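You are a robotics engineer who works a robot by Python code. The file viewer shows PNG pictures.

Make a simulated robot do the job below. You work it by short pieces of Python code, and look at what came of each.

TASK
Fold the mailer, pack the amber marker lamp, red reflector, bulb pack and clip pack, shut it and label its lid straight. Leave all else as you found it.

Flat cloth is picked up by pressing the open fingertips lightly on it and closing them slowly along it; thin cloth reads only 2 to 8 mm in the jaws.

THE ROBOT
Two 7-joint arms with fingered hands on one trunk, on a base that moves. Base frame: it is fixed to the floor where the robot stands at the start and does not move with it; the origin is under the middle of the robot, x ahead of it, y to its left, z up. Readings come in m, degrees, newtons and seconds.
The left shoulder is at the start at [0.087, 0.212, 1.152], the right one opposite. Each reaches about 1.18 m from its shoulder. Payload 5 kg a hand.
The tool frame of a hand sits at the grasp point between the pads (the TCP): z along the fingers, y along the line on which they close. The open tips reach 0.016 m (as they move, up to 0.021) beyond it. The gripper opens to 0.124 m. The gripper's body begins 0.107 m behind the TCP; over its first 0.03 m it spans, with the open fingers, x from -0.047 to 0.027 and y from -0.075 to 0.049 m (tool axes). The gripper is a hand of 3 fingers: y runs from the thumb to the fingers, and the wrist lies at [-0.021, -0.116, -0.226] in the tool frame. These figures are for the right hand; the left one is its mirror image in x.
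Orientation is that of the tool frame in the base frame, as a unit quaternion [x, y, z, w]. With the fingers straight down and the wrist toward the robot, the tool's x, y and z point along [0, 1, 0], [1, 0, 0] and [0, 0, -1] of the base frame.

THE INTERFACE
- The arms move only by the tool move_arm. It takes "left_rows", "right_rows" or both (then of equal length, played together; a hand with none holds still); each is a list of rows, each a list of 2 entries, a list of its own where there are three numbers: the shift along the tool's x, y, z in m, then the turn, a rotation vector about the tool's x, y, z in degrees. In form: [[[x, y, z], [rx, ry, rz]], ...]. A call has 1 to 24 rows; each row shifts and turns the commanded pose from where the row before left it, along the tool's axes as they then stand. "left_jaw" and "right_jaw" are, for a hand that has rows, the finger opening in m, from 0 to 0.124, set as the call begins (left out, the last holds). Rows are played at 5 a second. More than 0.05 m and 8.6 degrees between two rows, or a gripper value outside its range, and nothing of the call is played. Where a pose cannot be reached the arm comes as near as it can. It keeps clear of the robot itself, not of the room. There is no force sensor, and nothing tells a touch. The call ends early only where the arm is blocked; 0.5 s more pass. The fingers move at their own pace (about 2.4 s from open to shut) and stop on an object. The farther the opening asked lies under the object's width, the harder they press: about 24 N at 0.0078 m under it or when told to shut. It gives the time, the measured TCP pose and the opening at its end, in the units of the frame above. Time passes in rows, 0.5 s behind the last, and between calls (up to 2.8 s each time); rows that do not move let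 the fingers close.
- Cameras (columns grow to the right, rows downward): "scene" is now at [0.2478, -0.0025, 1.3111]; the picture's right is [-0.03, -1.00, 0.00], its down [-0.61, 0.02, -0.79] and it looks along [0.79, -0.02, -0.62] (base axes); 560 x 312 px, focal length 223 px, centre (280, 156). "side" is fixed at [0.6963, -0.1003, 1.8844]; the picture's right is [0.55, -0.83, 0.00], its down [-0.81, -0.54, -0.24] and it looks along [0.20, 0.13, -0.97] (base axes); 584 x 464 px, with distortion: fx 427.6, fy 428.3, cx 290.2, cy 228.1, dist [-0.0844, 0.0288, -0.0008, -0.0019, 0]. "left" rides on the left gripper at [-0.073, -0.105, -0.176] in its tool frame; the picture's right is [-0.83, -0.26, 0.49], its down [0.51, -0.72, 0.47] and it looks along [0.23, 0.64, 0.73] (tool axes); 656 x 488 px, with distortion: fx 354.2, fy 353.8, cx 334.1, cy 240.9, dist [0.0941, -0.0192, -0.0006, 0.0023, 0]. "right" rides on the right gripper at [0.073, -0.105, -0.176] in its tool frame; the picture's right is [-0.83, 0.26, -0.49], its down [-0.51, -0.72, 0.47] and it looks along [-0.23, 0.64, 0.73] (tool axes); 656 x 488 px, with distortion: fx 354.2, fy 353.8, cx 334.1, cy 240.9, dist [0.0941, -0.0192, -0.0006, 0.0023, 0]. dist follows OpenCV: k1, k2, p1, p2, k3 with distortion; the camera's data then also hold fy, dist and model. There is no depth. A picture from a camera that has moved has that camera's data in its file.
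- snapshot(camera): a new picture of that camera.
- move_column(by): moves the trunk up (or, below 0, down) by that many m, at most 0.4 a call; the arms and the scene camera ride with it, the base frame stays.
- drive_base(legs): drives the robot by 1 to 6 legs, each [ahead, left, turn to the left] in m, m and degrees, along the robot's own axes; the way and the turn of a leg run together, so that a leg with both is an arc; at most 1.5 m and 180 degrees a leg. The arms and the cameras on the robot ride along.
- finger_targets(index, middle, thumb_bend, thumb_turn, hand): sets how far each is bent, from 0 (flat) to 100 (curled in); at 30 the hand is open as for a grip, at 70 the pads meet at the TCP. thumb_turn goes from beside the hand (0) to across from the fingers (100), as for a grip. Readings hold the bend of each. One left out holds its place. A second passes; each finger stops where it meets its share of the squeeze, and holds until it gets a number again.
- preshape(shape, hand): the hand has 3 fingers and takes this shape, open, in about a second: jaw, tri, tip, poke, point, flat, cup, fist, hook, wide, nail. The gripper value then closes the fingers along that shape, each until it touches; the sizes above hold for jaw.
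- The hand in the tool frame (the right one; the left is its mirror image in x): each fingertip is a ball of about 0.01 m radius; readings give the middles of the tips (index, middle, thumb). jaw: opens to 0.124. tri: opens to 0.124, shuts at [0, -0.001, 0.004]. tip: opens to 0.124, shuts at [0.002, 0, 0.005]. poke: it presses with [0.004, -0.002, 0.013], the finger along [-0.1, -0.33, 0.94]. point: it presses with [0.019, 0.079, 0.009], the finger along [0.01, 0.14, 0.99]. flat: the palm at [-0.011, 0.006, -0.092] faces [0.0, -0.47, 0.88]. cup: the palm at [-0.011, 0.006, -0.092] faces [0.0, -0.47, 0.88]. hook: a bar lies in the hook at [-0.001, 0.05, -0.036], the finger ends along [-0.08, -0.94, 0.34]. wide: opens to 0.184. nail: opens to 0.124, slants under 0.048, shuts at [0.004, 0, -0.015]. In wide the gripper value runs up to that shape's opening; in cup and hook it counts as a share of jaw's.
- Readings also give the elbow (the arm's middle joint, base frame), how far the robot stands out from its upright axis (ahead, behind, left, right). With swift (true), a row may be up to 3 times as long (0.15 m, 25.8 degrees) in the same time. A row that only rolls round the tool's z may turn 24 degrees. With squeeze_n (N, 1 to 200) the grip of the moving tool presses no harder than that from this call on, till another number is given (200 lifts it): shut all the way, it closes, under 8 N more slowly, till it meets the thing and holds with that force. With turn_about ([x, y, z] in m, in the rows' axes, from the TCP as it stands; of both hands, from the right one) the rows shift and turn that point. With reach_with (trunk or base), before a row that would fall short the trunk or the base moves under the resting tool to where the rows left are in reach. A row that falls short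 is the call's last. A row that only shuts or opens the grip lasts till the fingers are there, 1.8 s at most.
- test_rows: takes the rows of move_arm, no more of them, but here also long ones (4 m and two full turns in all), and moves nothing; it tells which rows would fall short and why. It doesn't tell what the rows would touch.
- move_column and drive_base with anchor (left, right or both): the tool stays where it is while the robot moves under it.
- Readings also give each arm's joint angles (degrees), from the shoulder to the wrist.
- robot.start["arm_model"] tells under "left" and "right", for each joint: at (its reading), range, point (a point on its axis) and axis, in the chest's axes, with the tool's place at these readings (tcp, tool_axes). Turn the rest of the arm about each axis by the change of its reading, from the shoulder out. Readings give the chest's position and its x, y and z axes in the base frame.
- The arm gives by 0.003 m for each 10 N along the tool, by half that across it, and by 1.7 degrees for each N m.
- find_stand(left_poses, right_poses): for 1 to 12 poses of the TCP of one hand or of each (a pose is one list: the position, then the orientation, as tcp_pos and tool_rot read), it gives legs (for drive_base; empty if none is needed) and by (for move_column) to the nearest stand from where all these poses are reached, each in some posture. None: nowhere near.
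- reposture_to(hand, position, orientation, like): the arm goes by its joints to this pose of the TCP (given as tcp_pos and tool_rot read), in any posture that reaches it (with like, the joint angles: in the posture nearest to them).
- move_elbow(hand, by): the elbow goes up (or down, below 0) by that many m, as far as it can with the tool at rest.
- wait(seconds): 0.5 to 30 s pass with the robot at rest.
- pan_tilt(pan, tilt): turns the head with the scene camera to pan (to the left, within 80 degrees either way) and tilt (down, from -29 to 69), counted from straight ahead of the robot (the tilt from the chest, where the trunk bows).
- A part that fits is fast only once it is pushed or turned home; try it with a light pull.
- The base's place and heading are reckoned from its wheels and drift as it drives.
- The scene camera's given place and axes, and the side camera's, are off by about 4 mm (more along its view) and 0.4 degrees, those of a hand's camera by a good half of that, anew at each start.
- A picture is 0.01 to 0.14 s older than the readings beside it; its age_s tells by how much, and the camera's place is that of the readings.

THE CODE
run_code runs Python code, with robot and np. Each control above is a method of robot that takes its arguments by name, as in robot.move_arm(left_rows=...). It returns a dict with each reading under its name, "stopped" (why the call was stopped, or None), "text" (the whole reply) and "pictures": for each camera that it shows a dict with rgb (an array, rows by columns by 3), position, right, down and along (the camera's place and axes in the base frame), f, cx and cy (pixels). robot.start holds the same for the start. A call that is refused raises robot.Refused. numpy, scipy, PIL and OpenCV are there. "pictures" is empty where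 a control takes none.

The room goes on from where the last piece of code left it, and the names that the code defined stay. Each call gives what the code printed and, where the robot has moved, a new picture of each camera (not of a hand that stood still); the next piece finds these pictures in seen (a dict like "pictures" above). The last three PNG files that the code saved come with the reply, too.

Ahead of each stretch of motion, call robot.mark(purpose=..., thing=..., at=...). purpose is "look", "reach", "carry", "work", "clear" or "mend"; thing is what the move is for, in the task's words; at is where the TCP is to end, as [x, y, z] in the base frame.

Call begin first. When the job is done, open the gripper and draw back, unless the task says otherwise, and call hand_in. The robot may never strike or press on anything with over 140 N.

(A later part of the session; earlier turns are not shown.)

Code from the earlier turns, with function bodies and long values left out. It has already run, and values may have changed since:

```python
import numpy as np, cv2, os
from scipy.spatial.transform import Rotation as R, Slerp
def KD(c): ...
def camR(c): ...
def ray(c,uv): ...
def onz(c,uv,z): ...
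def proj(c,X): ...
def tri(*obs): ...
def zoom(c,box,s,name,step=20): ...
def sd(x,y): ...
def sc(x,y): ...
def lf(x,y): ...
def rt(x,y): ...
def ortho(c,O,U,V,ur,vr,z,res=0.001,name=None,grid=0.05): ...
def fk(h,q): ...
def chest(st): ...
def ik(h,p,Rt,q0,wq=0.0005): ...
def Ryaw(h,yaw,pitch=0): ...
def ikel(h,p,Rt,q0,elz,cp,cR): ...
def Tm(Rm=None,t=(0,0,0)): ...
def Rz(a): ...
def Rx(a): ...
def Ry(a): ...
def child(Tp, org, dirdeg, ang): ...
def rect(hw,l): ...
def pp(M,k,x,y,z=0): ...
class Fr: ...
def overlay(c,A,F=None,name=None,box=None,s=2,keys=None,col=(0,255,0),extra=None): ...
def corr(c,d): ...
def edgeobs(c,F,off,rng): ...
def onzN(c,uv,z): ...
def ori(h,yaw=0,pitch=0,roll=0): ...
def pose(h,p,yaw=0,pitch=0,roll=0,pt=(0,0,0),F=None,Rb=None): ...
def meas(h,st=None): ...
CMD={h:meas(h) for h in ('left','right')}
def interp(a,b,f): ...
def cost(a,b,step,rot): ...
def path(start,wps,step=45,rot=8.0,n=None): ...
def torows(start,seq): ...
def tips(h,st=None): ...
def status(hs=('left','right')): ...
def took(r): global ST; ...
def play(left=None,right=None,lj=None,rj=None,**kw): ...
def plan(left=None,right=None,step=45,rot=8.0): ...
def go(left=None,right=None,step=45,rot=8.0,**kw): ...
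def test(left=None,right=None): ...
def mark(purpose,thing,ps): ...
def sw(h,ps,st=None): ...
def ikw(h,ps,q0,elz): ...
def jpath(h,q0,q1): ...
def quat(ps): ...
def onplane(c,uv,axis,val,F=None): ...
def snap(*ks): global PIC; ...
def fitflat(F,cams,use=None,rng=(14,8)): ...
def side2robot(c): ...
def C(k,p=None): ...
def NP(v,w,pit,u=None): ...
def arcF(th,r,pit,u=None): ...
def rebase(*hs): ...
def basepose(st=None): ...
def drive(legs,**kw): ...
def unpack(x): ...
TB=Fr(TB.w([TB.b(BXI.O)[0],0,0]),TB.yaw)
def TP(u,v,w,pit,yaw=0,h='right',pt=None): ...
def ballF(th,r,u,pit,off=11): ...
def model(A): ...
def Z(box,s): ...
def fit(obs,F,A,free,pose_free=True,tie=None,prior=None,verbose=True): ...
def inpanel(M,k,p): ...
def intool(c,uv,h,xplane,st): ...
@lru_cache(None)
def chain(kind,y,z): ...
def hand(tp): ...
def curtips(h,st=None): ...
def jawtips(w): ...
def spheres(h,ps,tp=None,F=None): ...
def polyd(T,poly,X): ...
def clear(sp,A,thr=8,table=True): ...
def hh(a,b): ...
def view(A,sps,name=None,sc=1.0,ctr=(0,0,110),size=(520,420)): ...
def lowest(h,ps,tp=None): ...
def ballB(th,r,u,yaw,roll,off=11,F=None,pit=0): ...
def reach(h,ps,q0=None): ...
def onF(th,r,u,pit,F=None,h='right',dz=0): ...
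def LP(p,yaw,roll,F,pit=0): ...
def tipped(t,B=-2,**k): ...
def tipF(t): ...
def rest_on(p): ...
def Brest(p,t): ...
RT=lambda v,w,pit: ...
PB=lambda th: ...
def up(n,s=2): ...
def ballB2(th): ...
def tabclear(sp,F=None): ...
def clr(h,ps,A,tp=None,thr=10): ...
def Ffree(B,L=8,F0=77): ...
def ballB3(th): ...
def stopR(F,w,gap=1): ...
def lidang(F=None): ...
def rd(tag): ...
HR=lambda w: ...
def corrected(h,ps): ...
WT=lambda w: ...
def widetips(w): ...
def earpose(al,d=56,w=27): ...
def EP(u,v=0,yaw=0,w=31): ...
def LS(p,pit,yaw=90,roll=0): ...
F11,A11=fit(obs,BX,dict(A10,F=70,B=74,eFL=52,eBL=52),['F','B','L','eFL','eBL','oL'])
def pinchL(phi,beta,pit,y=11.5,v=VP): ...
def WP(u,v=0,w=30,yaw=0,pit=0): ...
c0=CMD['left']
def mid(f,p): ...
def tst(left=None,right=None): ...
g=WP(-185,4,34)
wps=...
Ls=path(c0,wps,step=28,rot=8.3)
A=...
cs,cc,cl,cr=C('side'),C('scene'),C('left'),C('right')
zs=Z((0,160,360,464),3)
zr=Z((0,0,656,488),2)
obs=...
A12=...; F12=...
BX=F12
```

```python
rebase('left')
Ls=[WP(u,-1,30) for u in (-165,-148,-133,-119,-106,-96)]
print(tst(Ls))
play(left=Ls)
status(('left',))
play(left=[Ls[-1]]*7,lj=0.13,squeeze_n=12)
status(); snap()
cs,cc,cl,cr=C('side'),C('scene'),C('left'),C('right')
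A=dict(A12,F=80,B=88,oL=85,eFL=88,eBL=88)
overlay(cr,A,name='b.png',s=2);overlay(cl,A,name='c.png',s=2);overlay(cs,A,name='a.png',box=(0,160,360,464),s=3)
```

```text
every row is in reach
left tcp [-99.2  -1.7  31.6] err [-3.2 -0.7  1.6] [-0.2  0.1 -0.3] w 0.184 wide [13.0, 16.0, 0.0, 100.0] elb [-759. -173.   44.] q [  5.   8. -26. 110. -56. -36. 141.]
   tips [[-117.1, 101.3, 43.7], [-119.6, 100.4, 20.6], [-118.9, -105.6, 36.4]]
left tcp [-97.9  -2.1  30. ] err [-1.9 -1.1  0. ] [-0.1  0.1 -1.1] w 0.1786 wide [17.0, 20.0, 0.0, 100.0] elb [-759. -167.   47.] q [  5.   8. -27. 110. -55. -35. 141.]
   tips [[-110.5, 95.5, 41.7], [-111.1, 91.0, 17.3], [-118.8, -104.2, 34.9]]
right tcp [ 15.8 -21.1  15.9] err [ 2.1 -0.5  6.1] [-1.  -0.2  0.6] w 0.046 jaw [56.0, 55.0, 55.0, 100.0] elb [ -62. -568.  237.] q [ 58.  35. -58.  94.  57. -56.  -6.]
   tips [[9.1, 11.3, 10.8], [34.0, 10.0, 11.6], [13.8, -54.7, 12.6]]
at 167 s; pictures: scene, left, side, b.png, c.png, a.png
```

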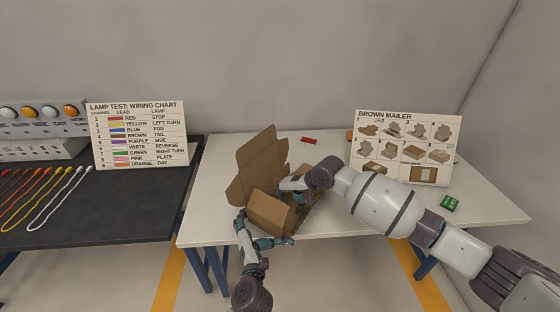

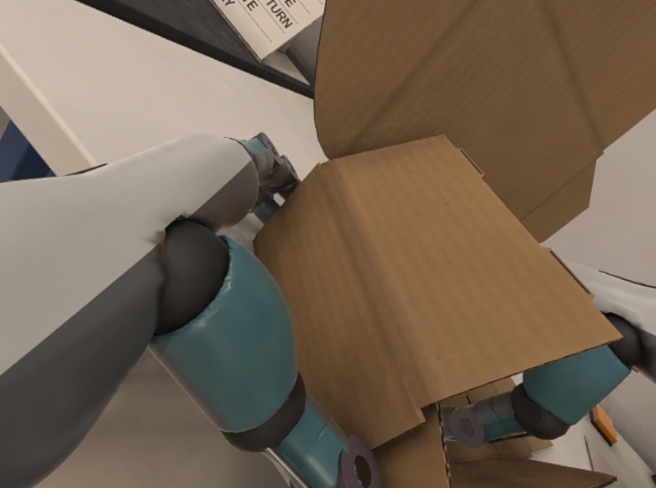

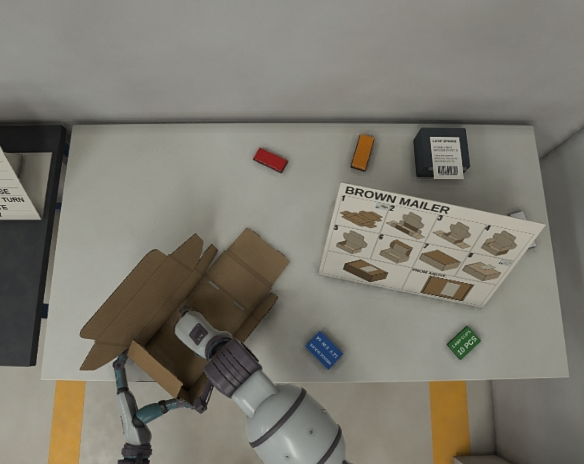

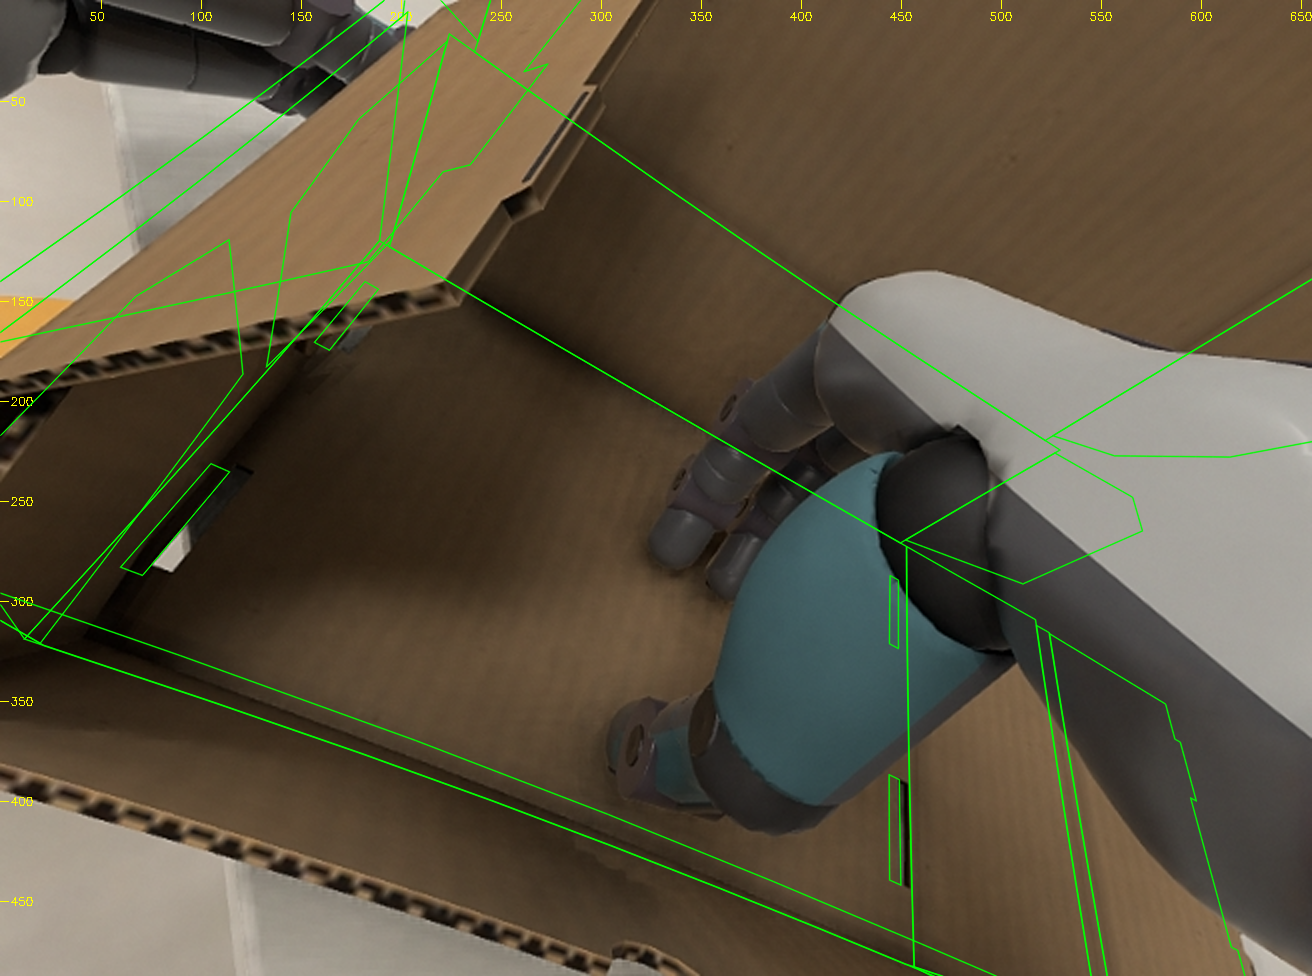

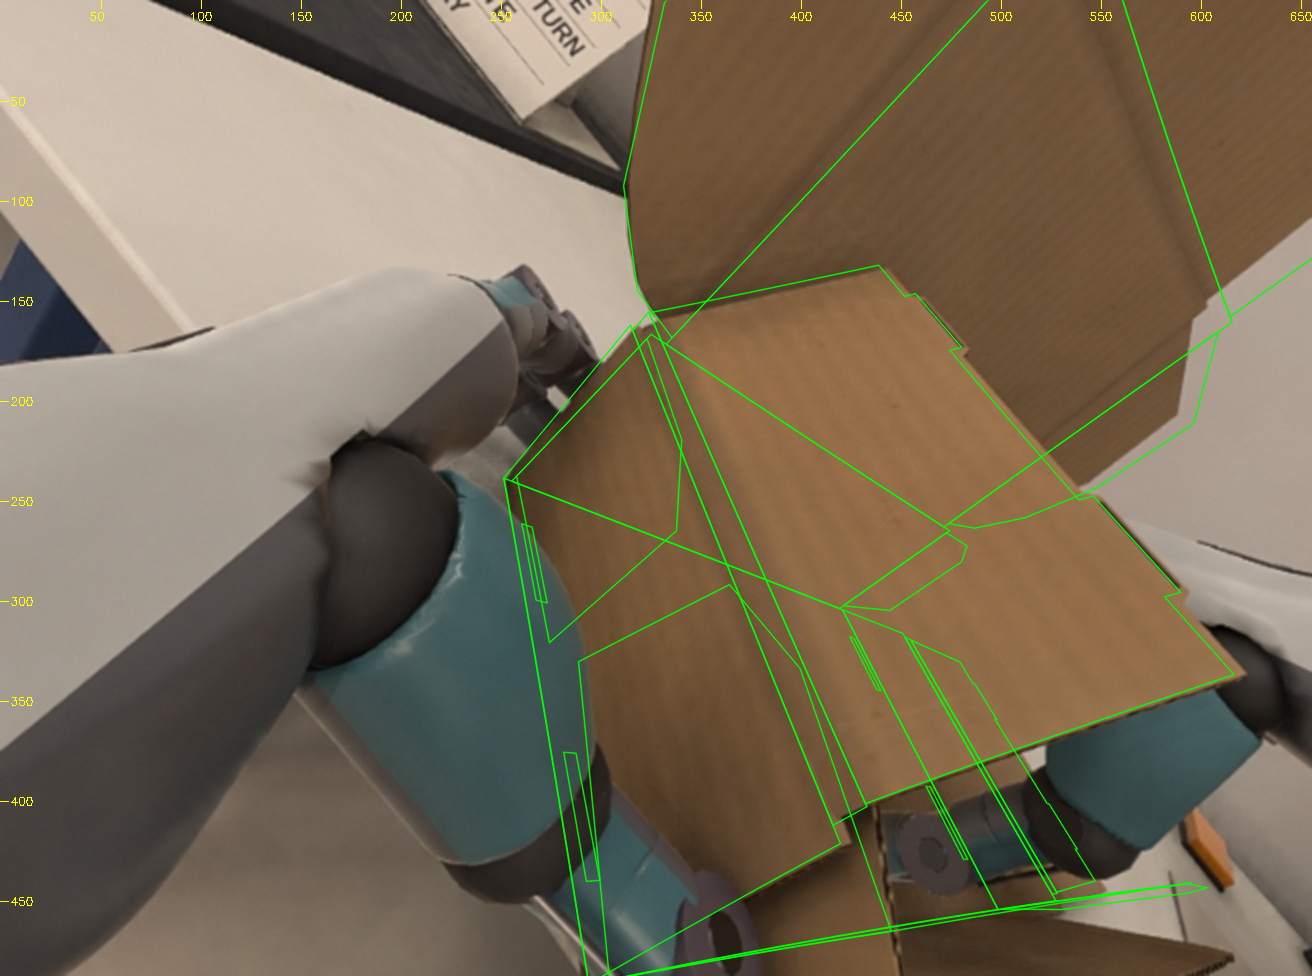

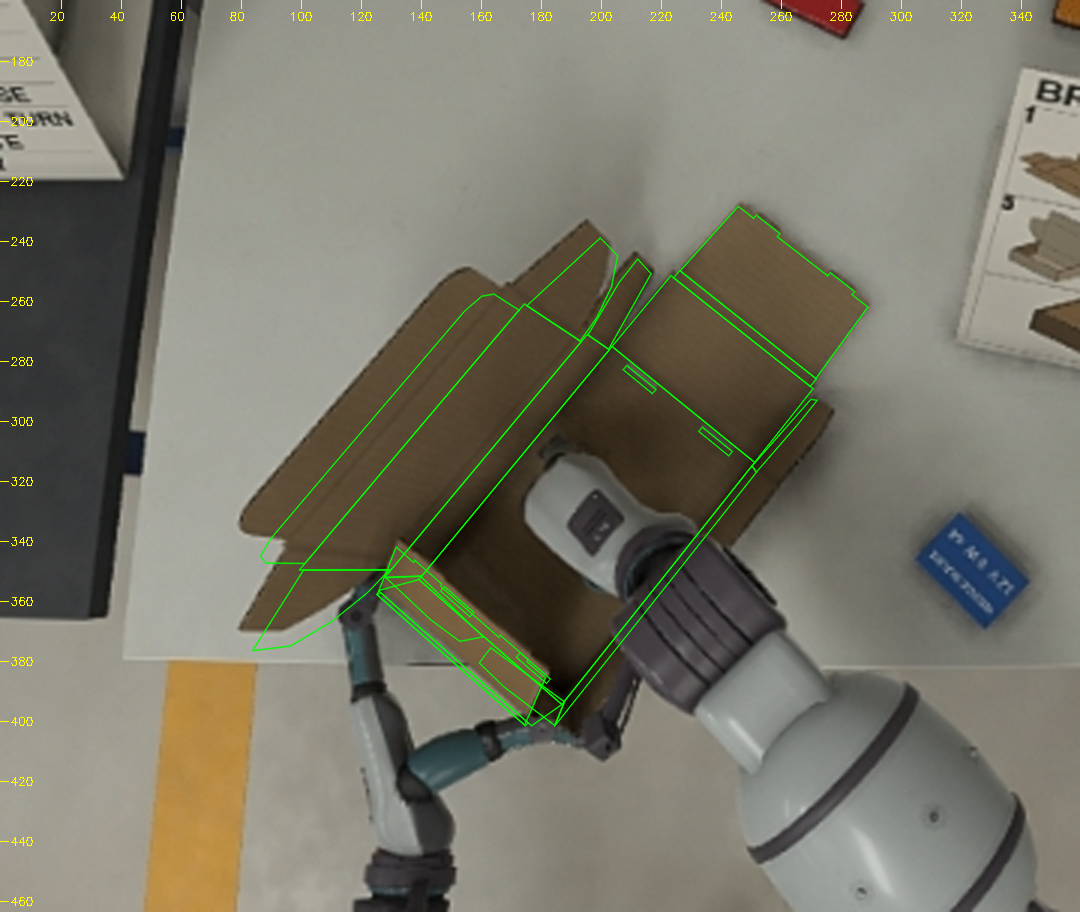

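```python
snap()
cs,cc,cl,cr=C('side'),C('scene'),C('left'),C('right')
r=robot.test_rows(left_rows=[[[0,0,0],[0,0,0]]]); print(r['text'])
import re
tp=np.array(eval(re.search(r'frame\): (\[\[.*\]\])',r['text']).group(1))); print(BX.b(tp).round(0))
zoom(cc,(220,170,320,270),9,'a.png',10); zoom(cs,(100,330,220,440),8,'b.png',10); zoom(cl,(250,330,656,488),3,'c.png',20)
print(clear(spheres('left',meas('left')),dict(A12,F=64,B=81,oL=85,eFL=90,eBL=88),8))
print(clear(spheres('right',meas('right')),dict(A12,F=64,B=81,oL=85,eFL=90,eBL=88),18))
```

```text
every row is in reach
left fingertips at the last pose, as now bent (base frame): [[0.466, 0.197, 0.865], [0.465, 0.193, 0.84], [0.447, -0.001, 0.858]]
[[-109.   95.   42.]
 [-109.   91.   17.]
 [-114. -104.   35.]]
[(-6, 'table', 'wrist'), (-3, 'F', 'th3'), (-3, 'eFL', 'th3'), (0, 'B', 'idx3'), (0, 'B', 'mid3'), (0, 'eBL', 'idx3'), (0, 'eBL', 'mid3'), (4, 'oL', 'mid3'), (6, 'B', 'idx2'), (6, 'eBL', 'idx2'), (6, 'oL', 'mid2'), (7, 'B', 'mid2'), (7, 'eBL', 'mid2'), (8, 'oL', 'idx2'), (8, 'oL', 'idx3')]
[(1, 'base', 'idx3'), (2, 'base', 'mid3'), (3, 'base', 'th3'), (3, 'table', 'idx3'), (4, 'table', 'mid3'), (5, 'table', 'th3'), (7, 'F', 'th2'), (9, 'F', 'th3'), (18, 'base', 'idx2')]
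at 167 s; pictures: scene, side, a.png, b.png, c.png
```

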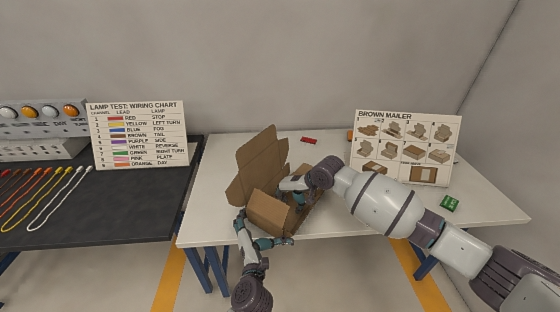

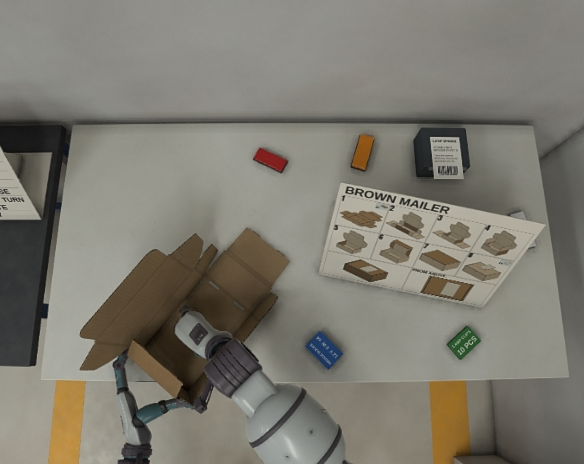

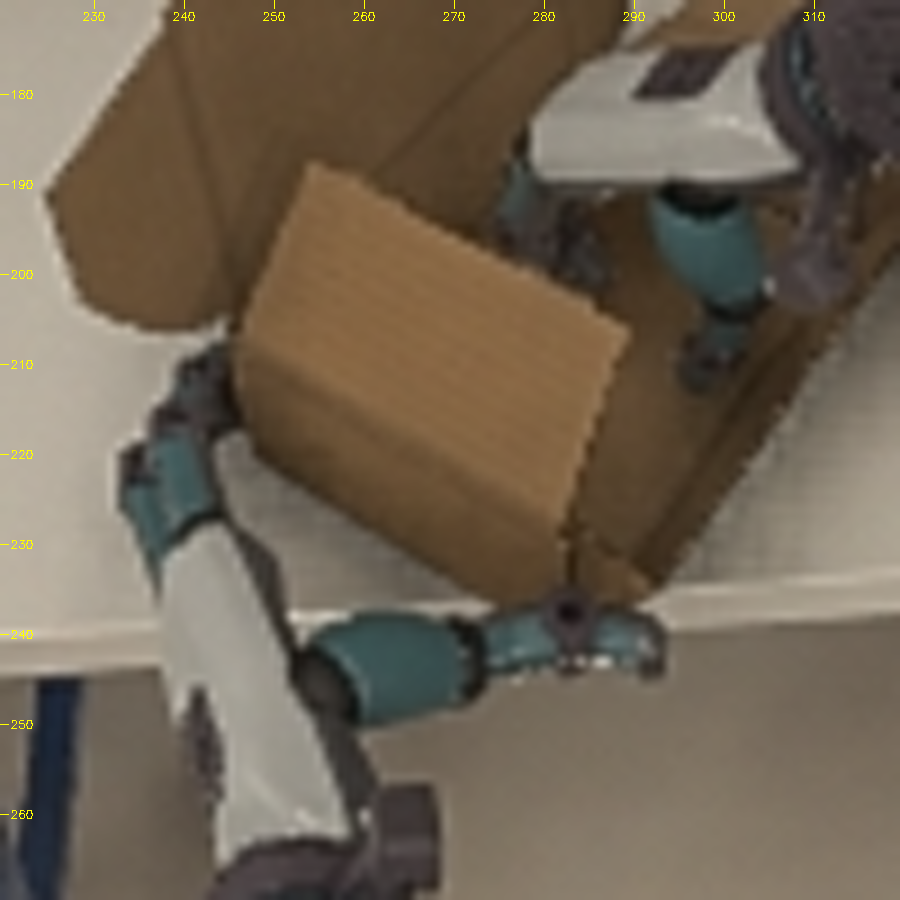

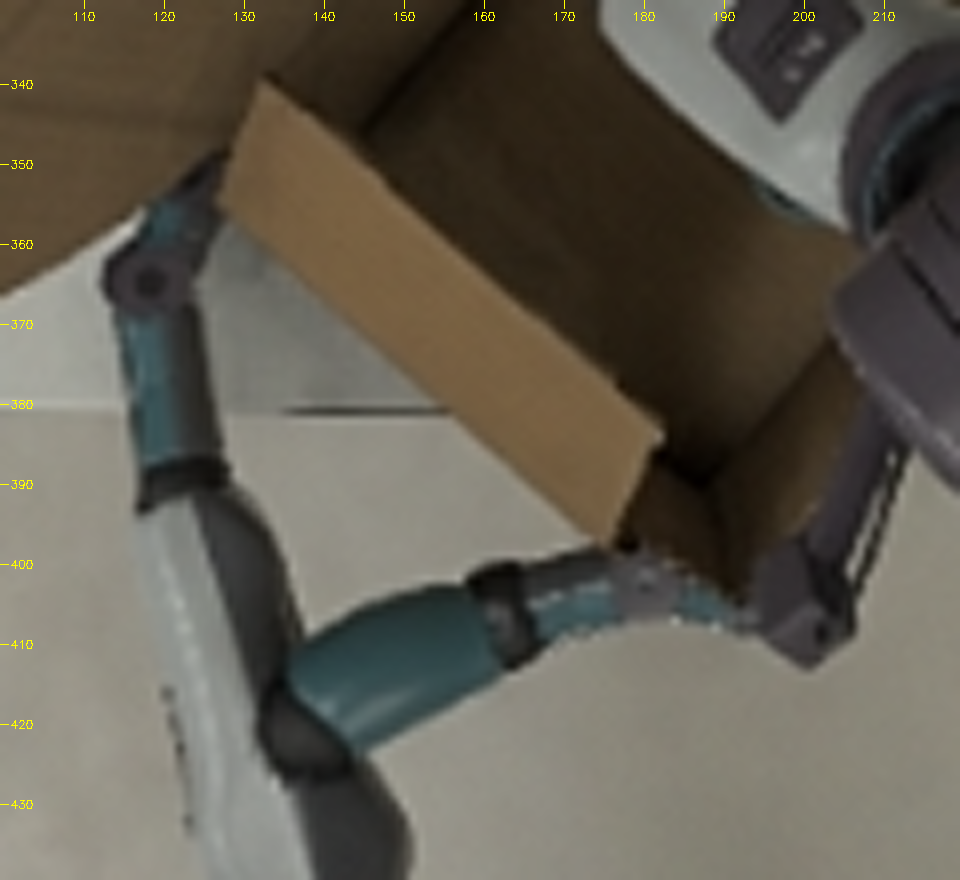

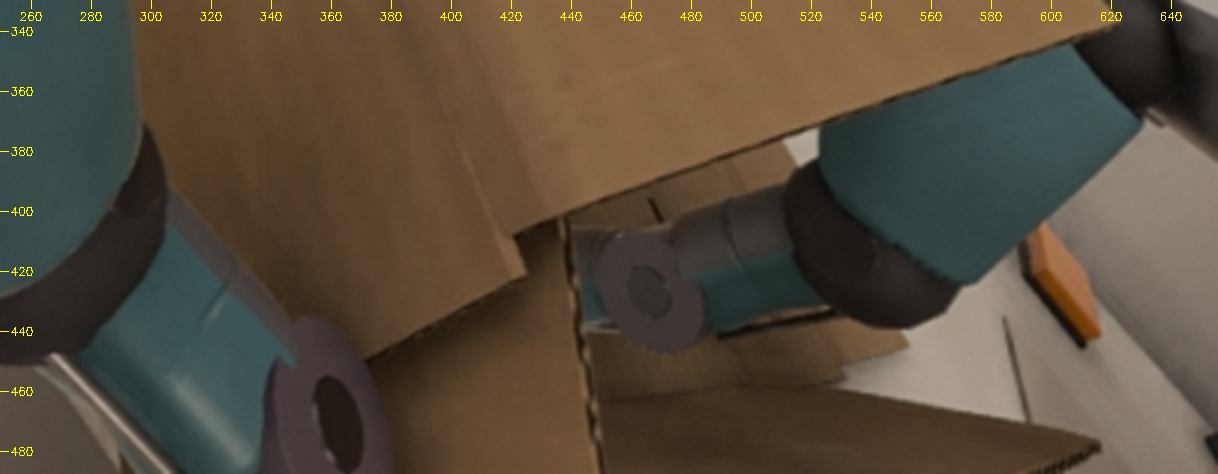

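```python
def rotabout(ps,c,axis,deg):
    Rr=R.from_rotvec(BX.R@np.array(axis,float)*np.radians(deg)).as_matrix(); c=BX.w(np.array(c,float))
    return (c+Rr@(ps[0]-c),Rr@ps[1])
r0=CMD['right']; r1=rotabout(r0,(21,10.6,3),(1,0,0),-17)
print(BX.b(r1[0]).round(),clear(spheres('right',(r1[0]+BX.R@np.array([0,0,0.0095]),r1[1])),dict(A12,F=90,B=90,oL=88,eFL=90,eBL=90),10))
mark('work','front wall of the mailer',CMD['left'])
play(right=path(r0,[r1],n=3))
took(robot.finger_targets(hand='left',thumb_bend=20))
status(); snap()
cs,cc,cl,cr=C('side'),C('scene'),C('left'),C('right')
A=dict(A12,F=85,B=84,oL=85,eFL=88,eBL=88)
overlay(cr,A,name='b.png',s=2);overlay(cl,A,name='c.png',s=2);overlay(cs,A,name='a.png',box=(0,160,360,464),s=3)
```

```text
[ 14. -17.  19.] [(3, 'F', 'th2'), (5, 'F', 'th3'), (5, 'base', 'idx3'), (6, 'base', 'mid3'), (7, 'table', 'idx3'), (8, 'table', 'mid3')]
left tcp [-97.6  -2.1  30.1] err [-1.6 -1.1  0.1] [-0.2  0.3 -0.7] w 0.1758 fingers [21.0, 22.0, 0.0, 100.0] elb [-761. -166.   47.] q [  5.   8. -27. 110. -56. -36. 141.]
   tips [[-106.2, 90.2, 40.4], [-108.9, 87.8, 16.2], [-113.5, -101.1, 30.0]]
right tcp [ 15.5 -14.9  24.7] err [1.8 2.4 6.1] [ 0.8 -0.3 -0. ] w 0.0445 jaw [56.0, 56.0, 56.0, 100.0] elb [ -47. -506.  258.] q [ 66.  29. -62.  89.  56. -72.  -2.]
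   tips [[9.0, 14.2, 11.2], [34.1, 13.8, 12.5], [13.3, -46.6, 29.3]]
at 169 s; pictures: scene, right, side, b.png, c.png, a.png
```

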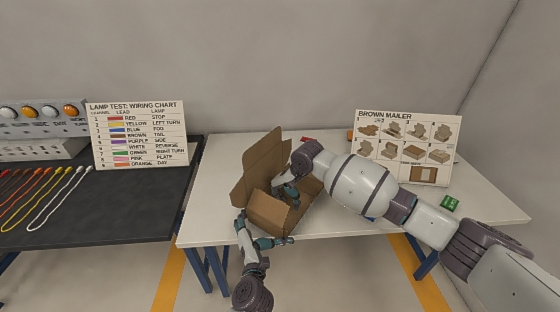

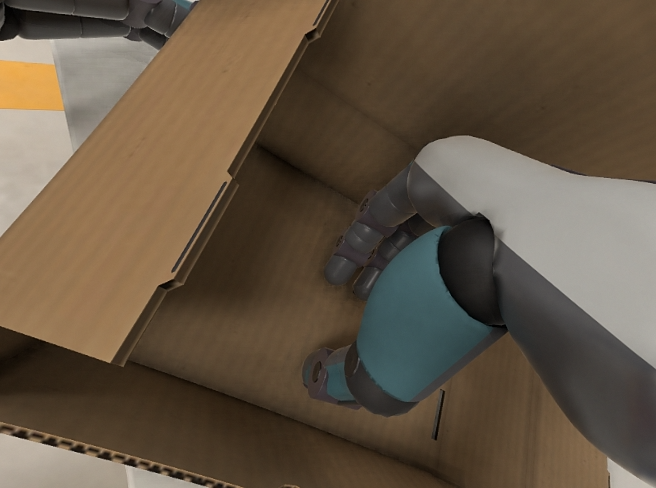

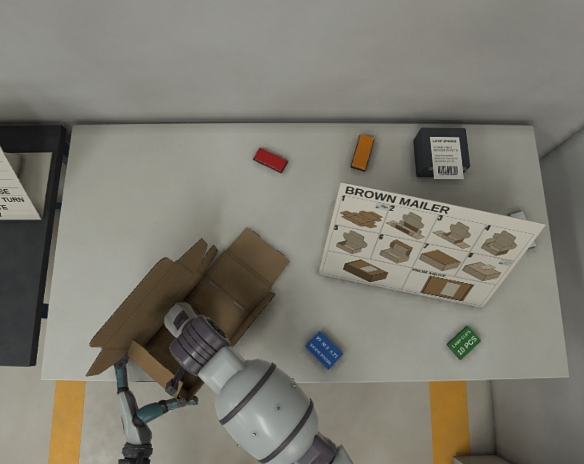

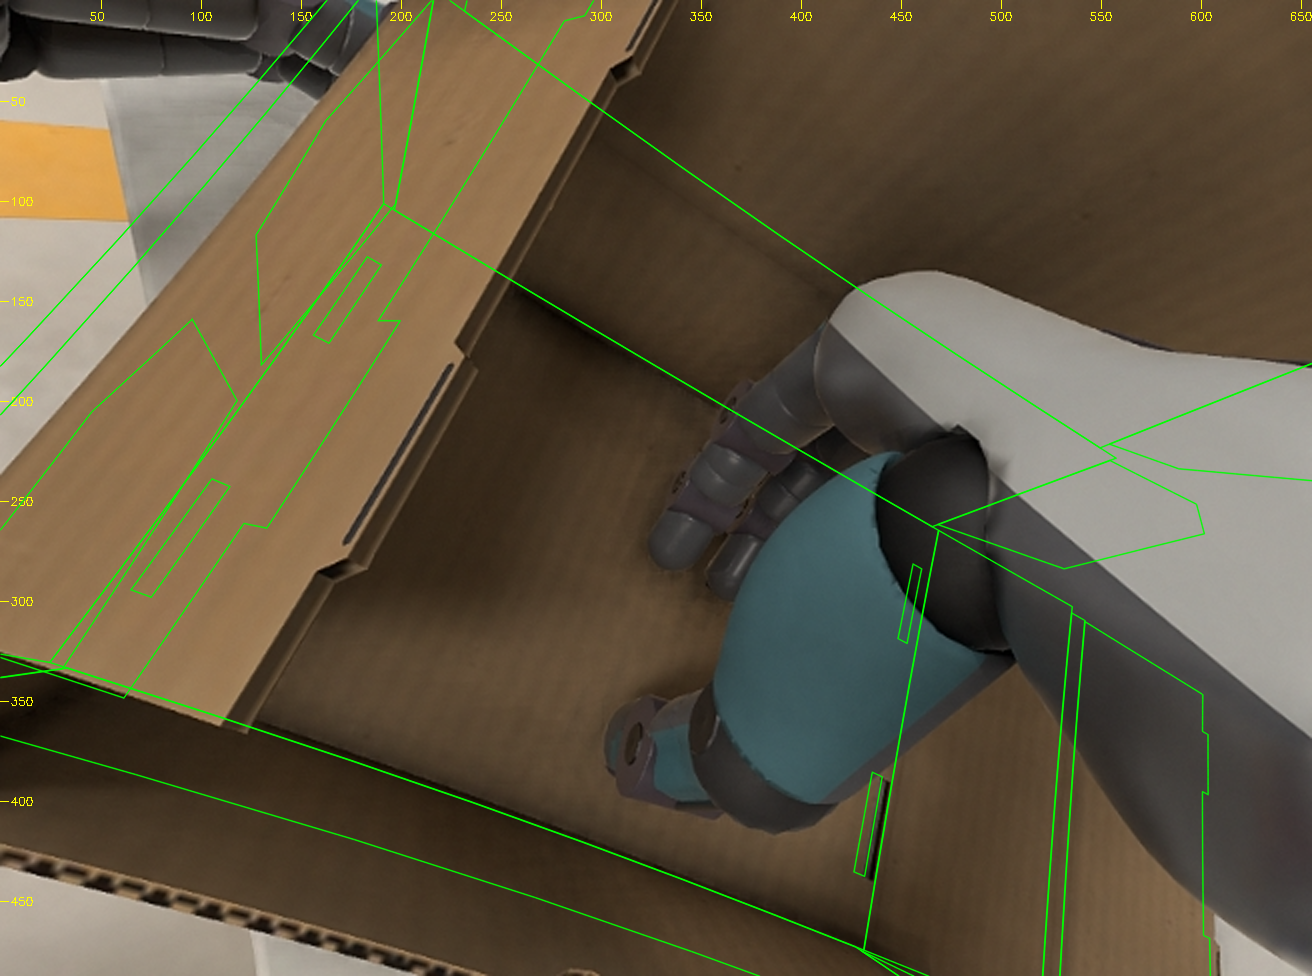

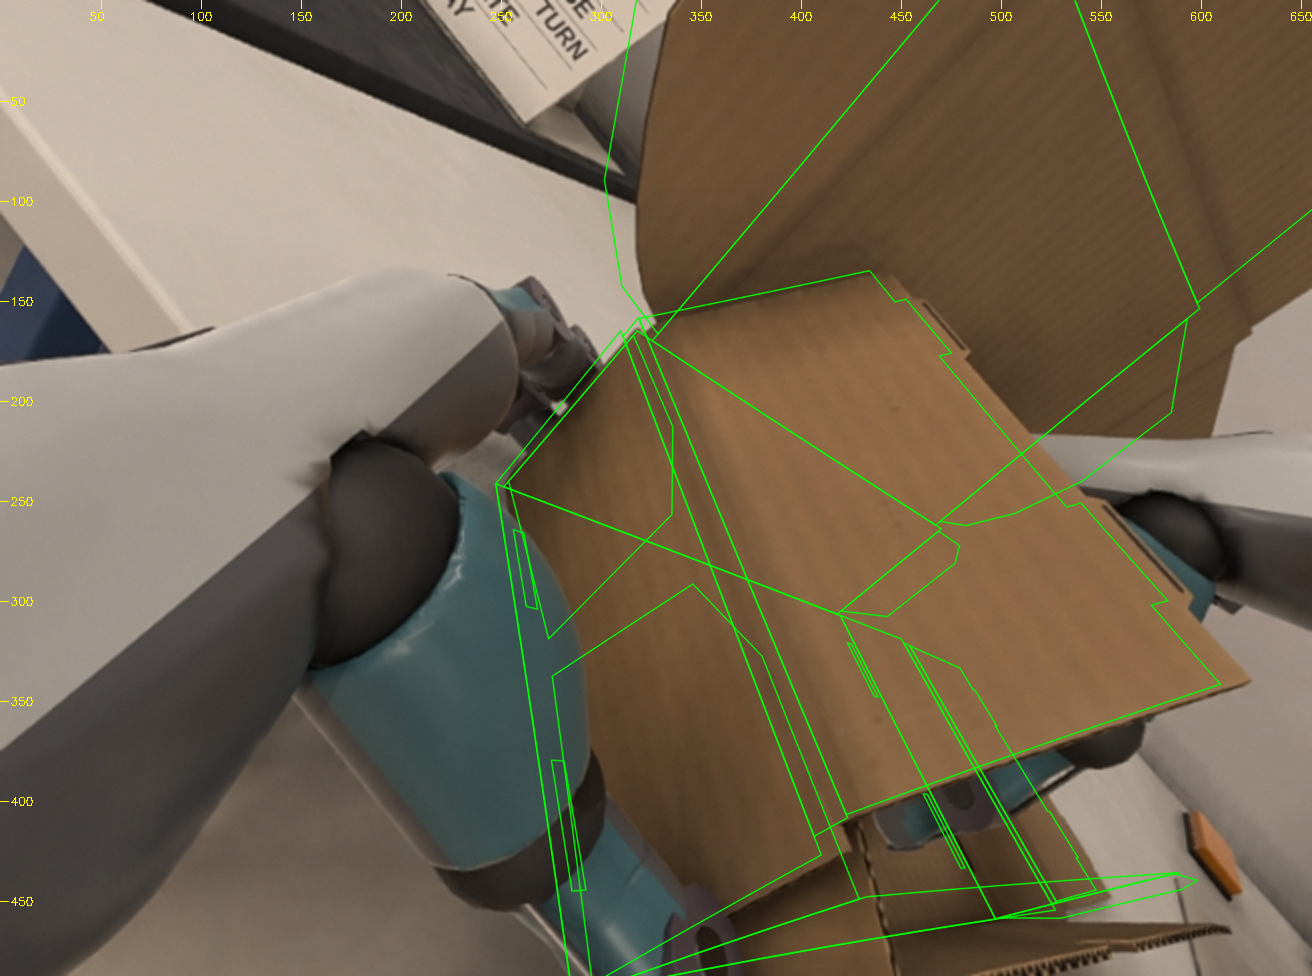

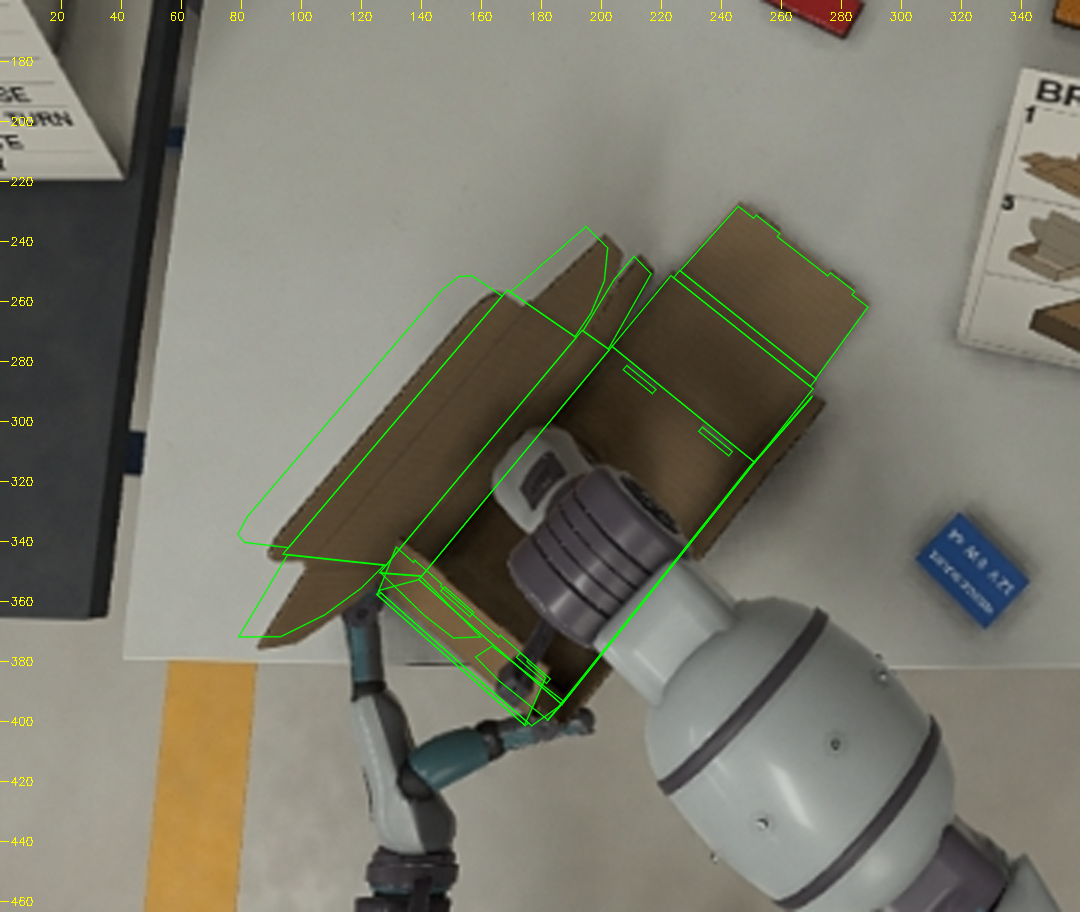

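```python
def tipsnow(h):
    r=robot.test_rows(**{h+'_rows':[[[0,0,0],[0,0,0]]]}); return BX.b(np.array(eval(re.search(r'frame\): (\[\[.*\]\])',r['text']).group(1)))).round(0)
print(tipsnow('left')); snap()
cs,cc,cl,cr=C('side'),C('scene'),C('left'),C('right')
zoom(cl,(0,0,656,488),2,'c.png',50); zoom(cs,(100,220,300,440),5,'a.png',10); zoom(cr,(0,0,656,488),2,'b.png',50)
```

```text
[[-105.   90.   41.]
 [-107.   88.   16.]
 [-110. -100.   30.]]
at 169 s; pictures: scene, side, c.png, a.png, b.png
```

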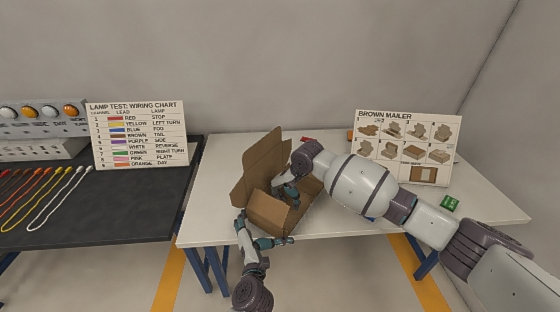

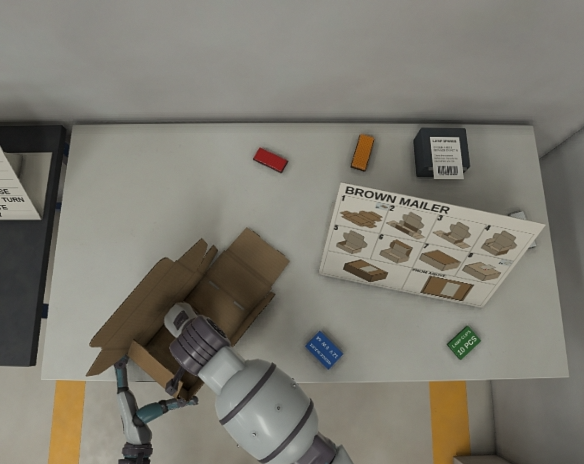

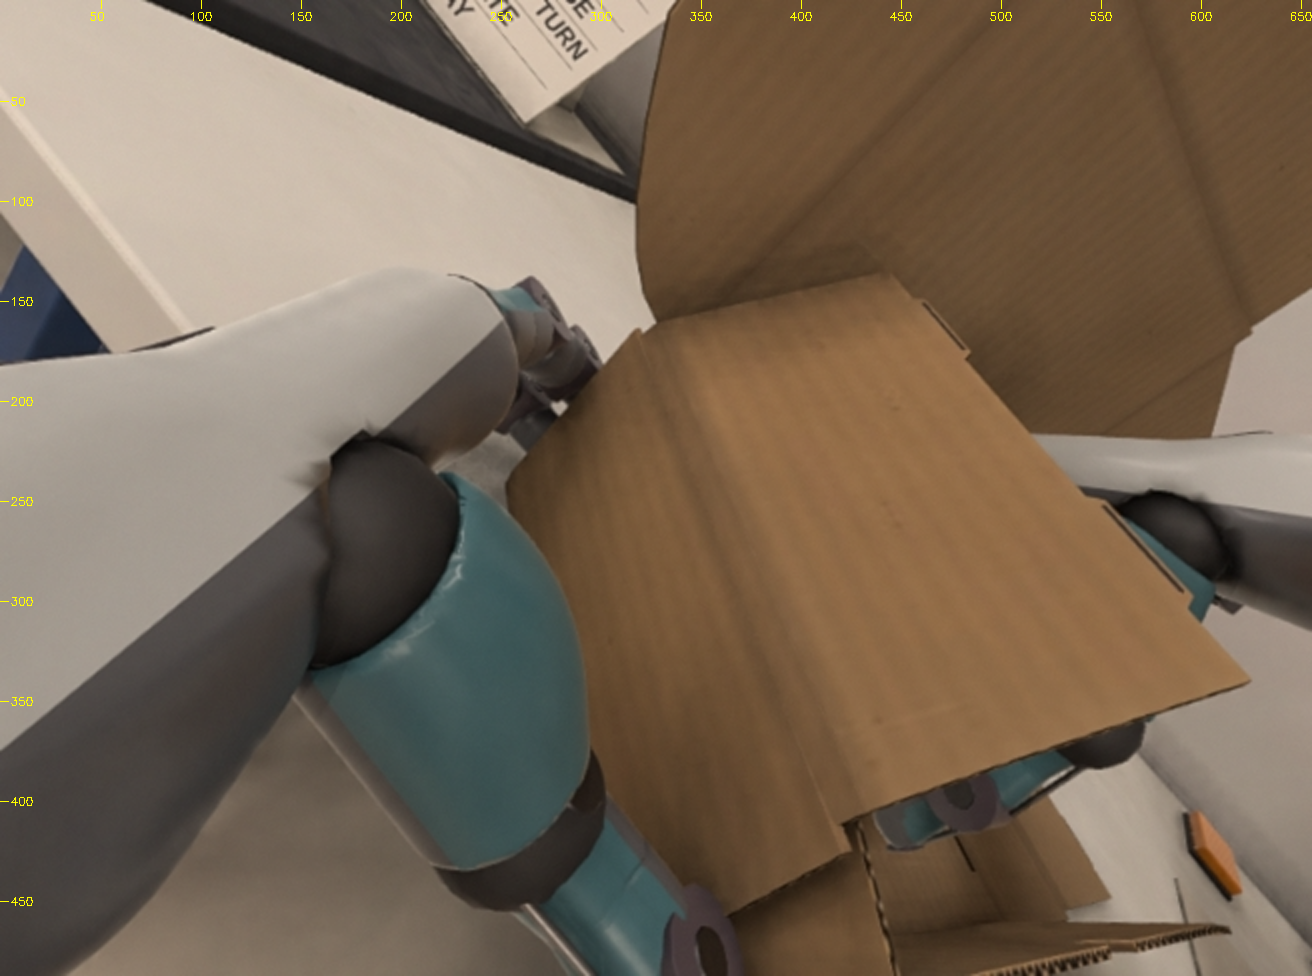

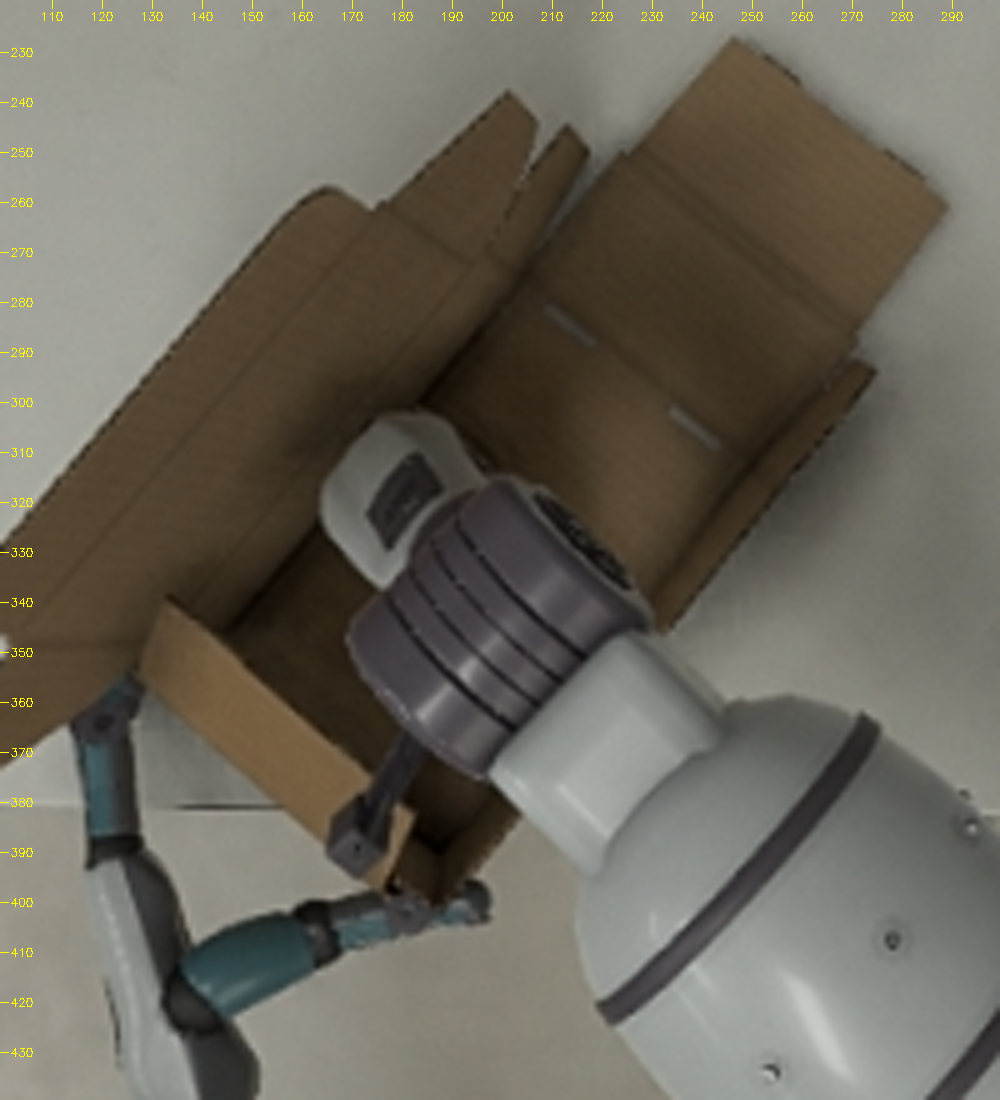

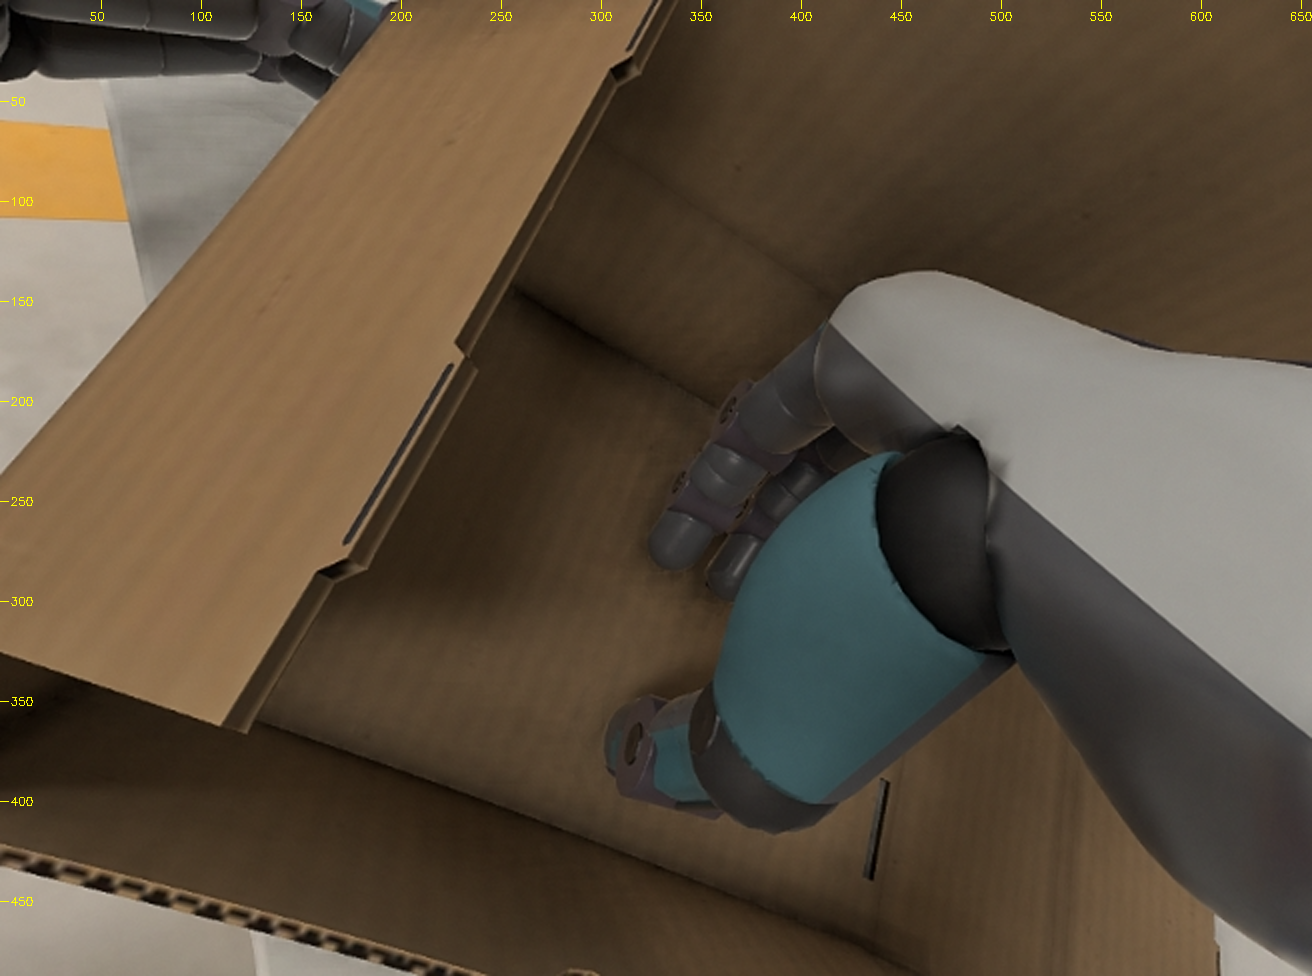

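```python
took(robot.wait(seconds=3))
status(); snap()
cs,cc,cl,cr=C('side'),C('scene'),C('left'),C('right')
zoom(cl,(0,0,656,488),2,'c.png',50); zoom(cs,(100,220,300,440),5,'a.png',10)
```

```text
left tcp [-97.6  -2.1  30.2] err [-1.6 -1.1  0.2] [-0.2  0.1 -0.7] w 0.1757 fingers [21.0, 22.0, 0.0, 100.0] elb [-762. -170.   45.] q [  5.   8. -27. 110. -56. -35. 141.]
   tips [[-106.3, 90.2, 40.5], [-108.9, 87.8, 16.3], [-114.2, -100.1, 30.2]]
right tcp [ 15.  -14.4  24. ] err [1.2 2.8 5.4] [ 0.6 -0.3 -0. ] w 0.0445 jaw [56.0, 56.0, 56.0, 100.0] elb [ -47. -504.  261.] q [ 66.  30. -62.  88.  56. -73.  -2.]
   tips [[8.2, 15.3, 10.6], [33.5, 14.2, 11.6], [12.7, -46.1, 28.8]]
at 172 s; pictures: scene, side, c.png, a.png
```

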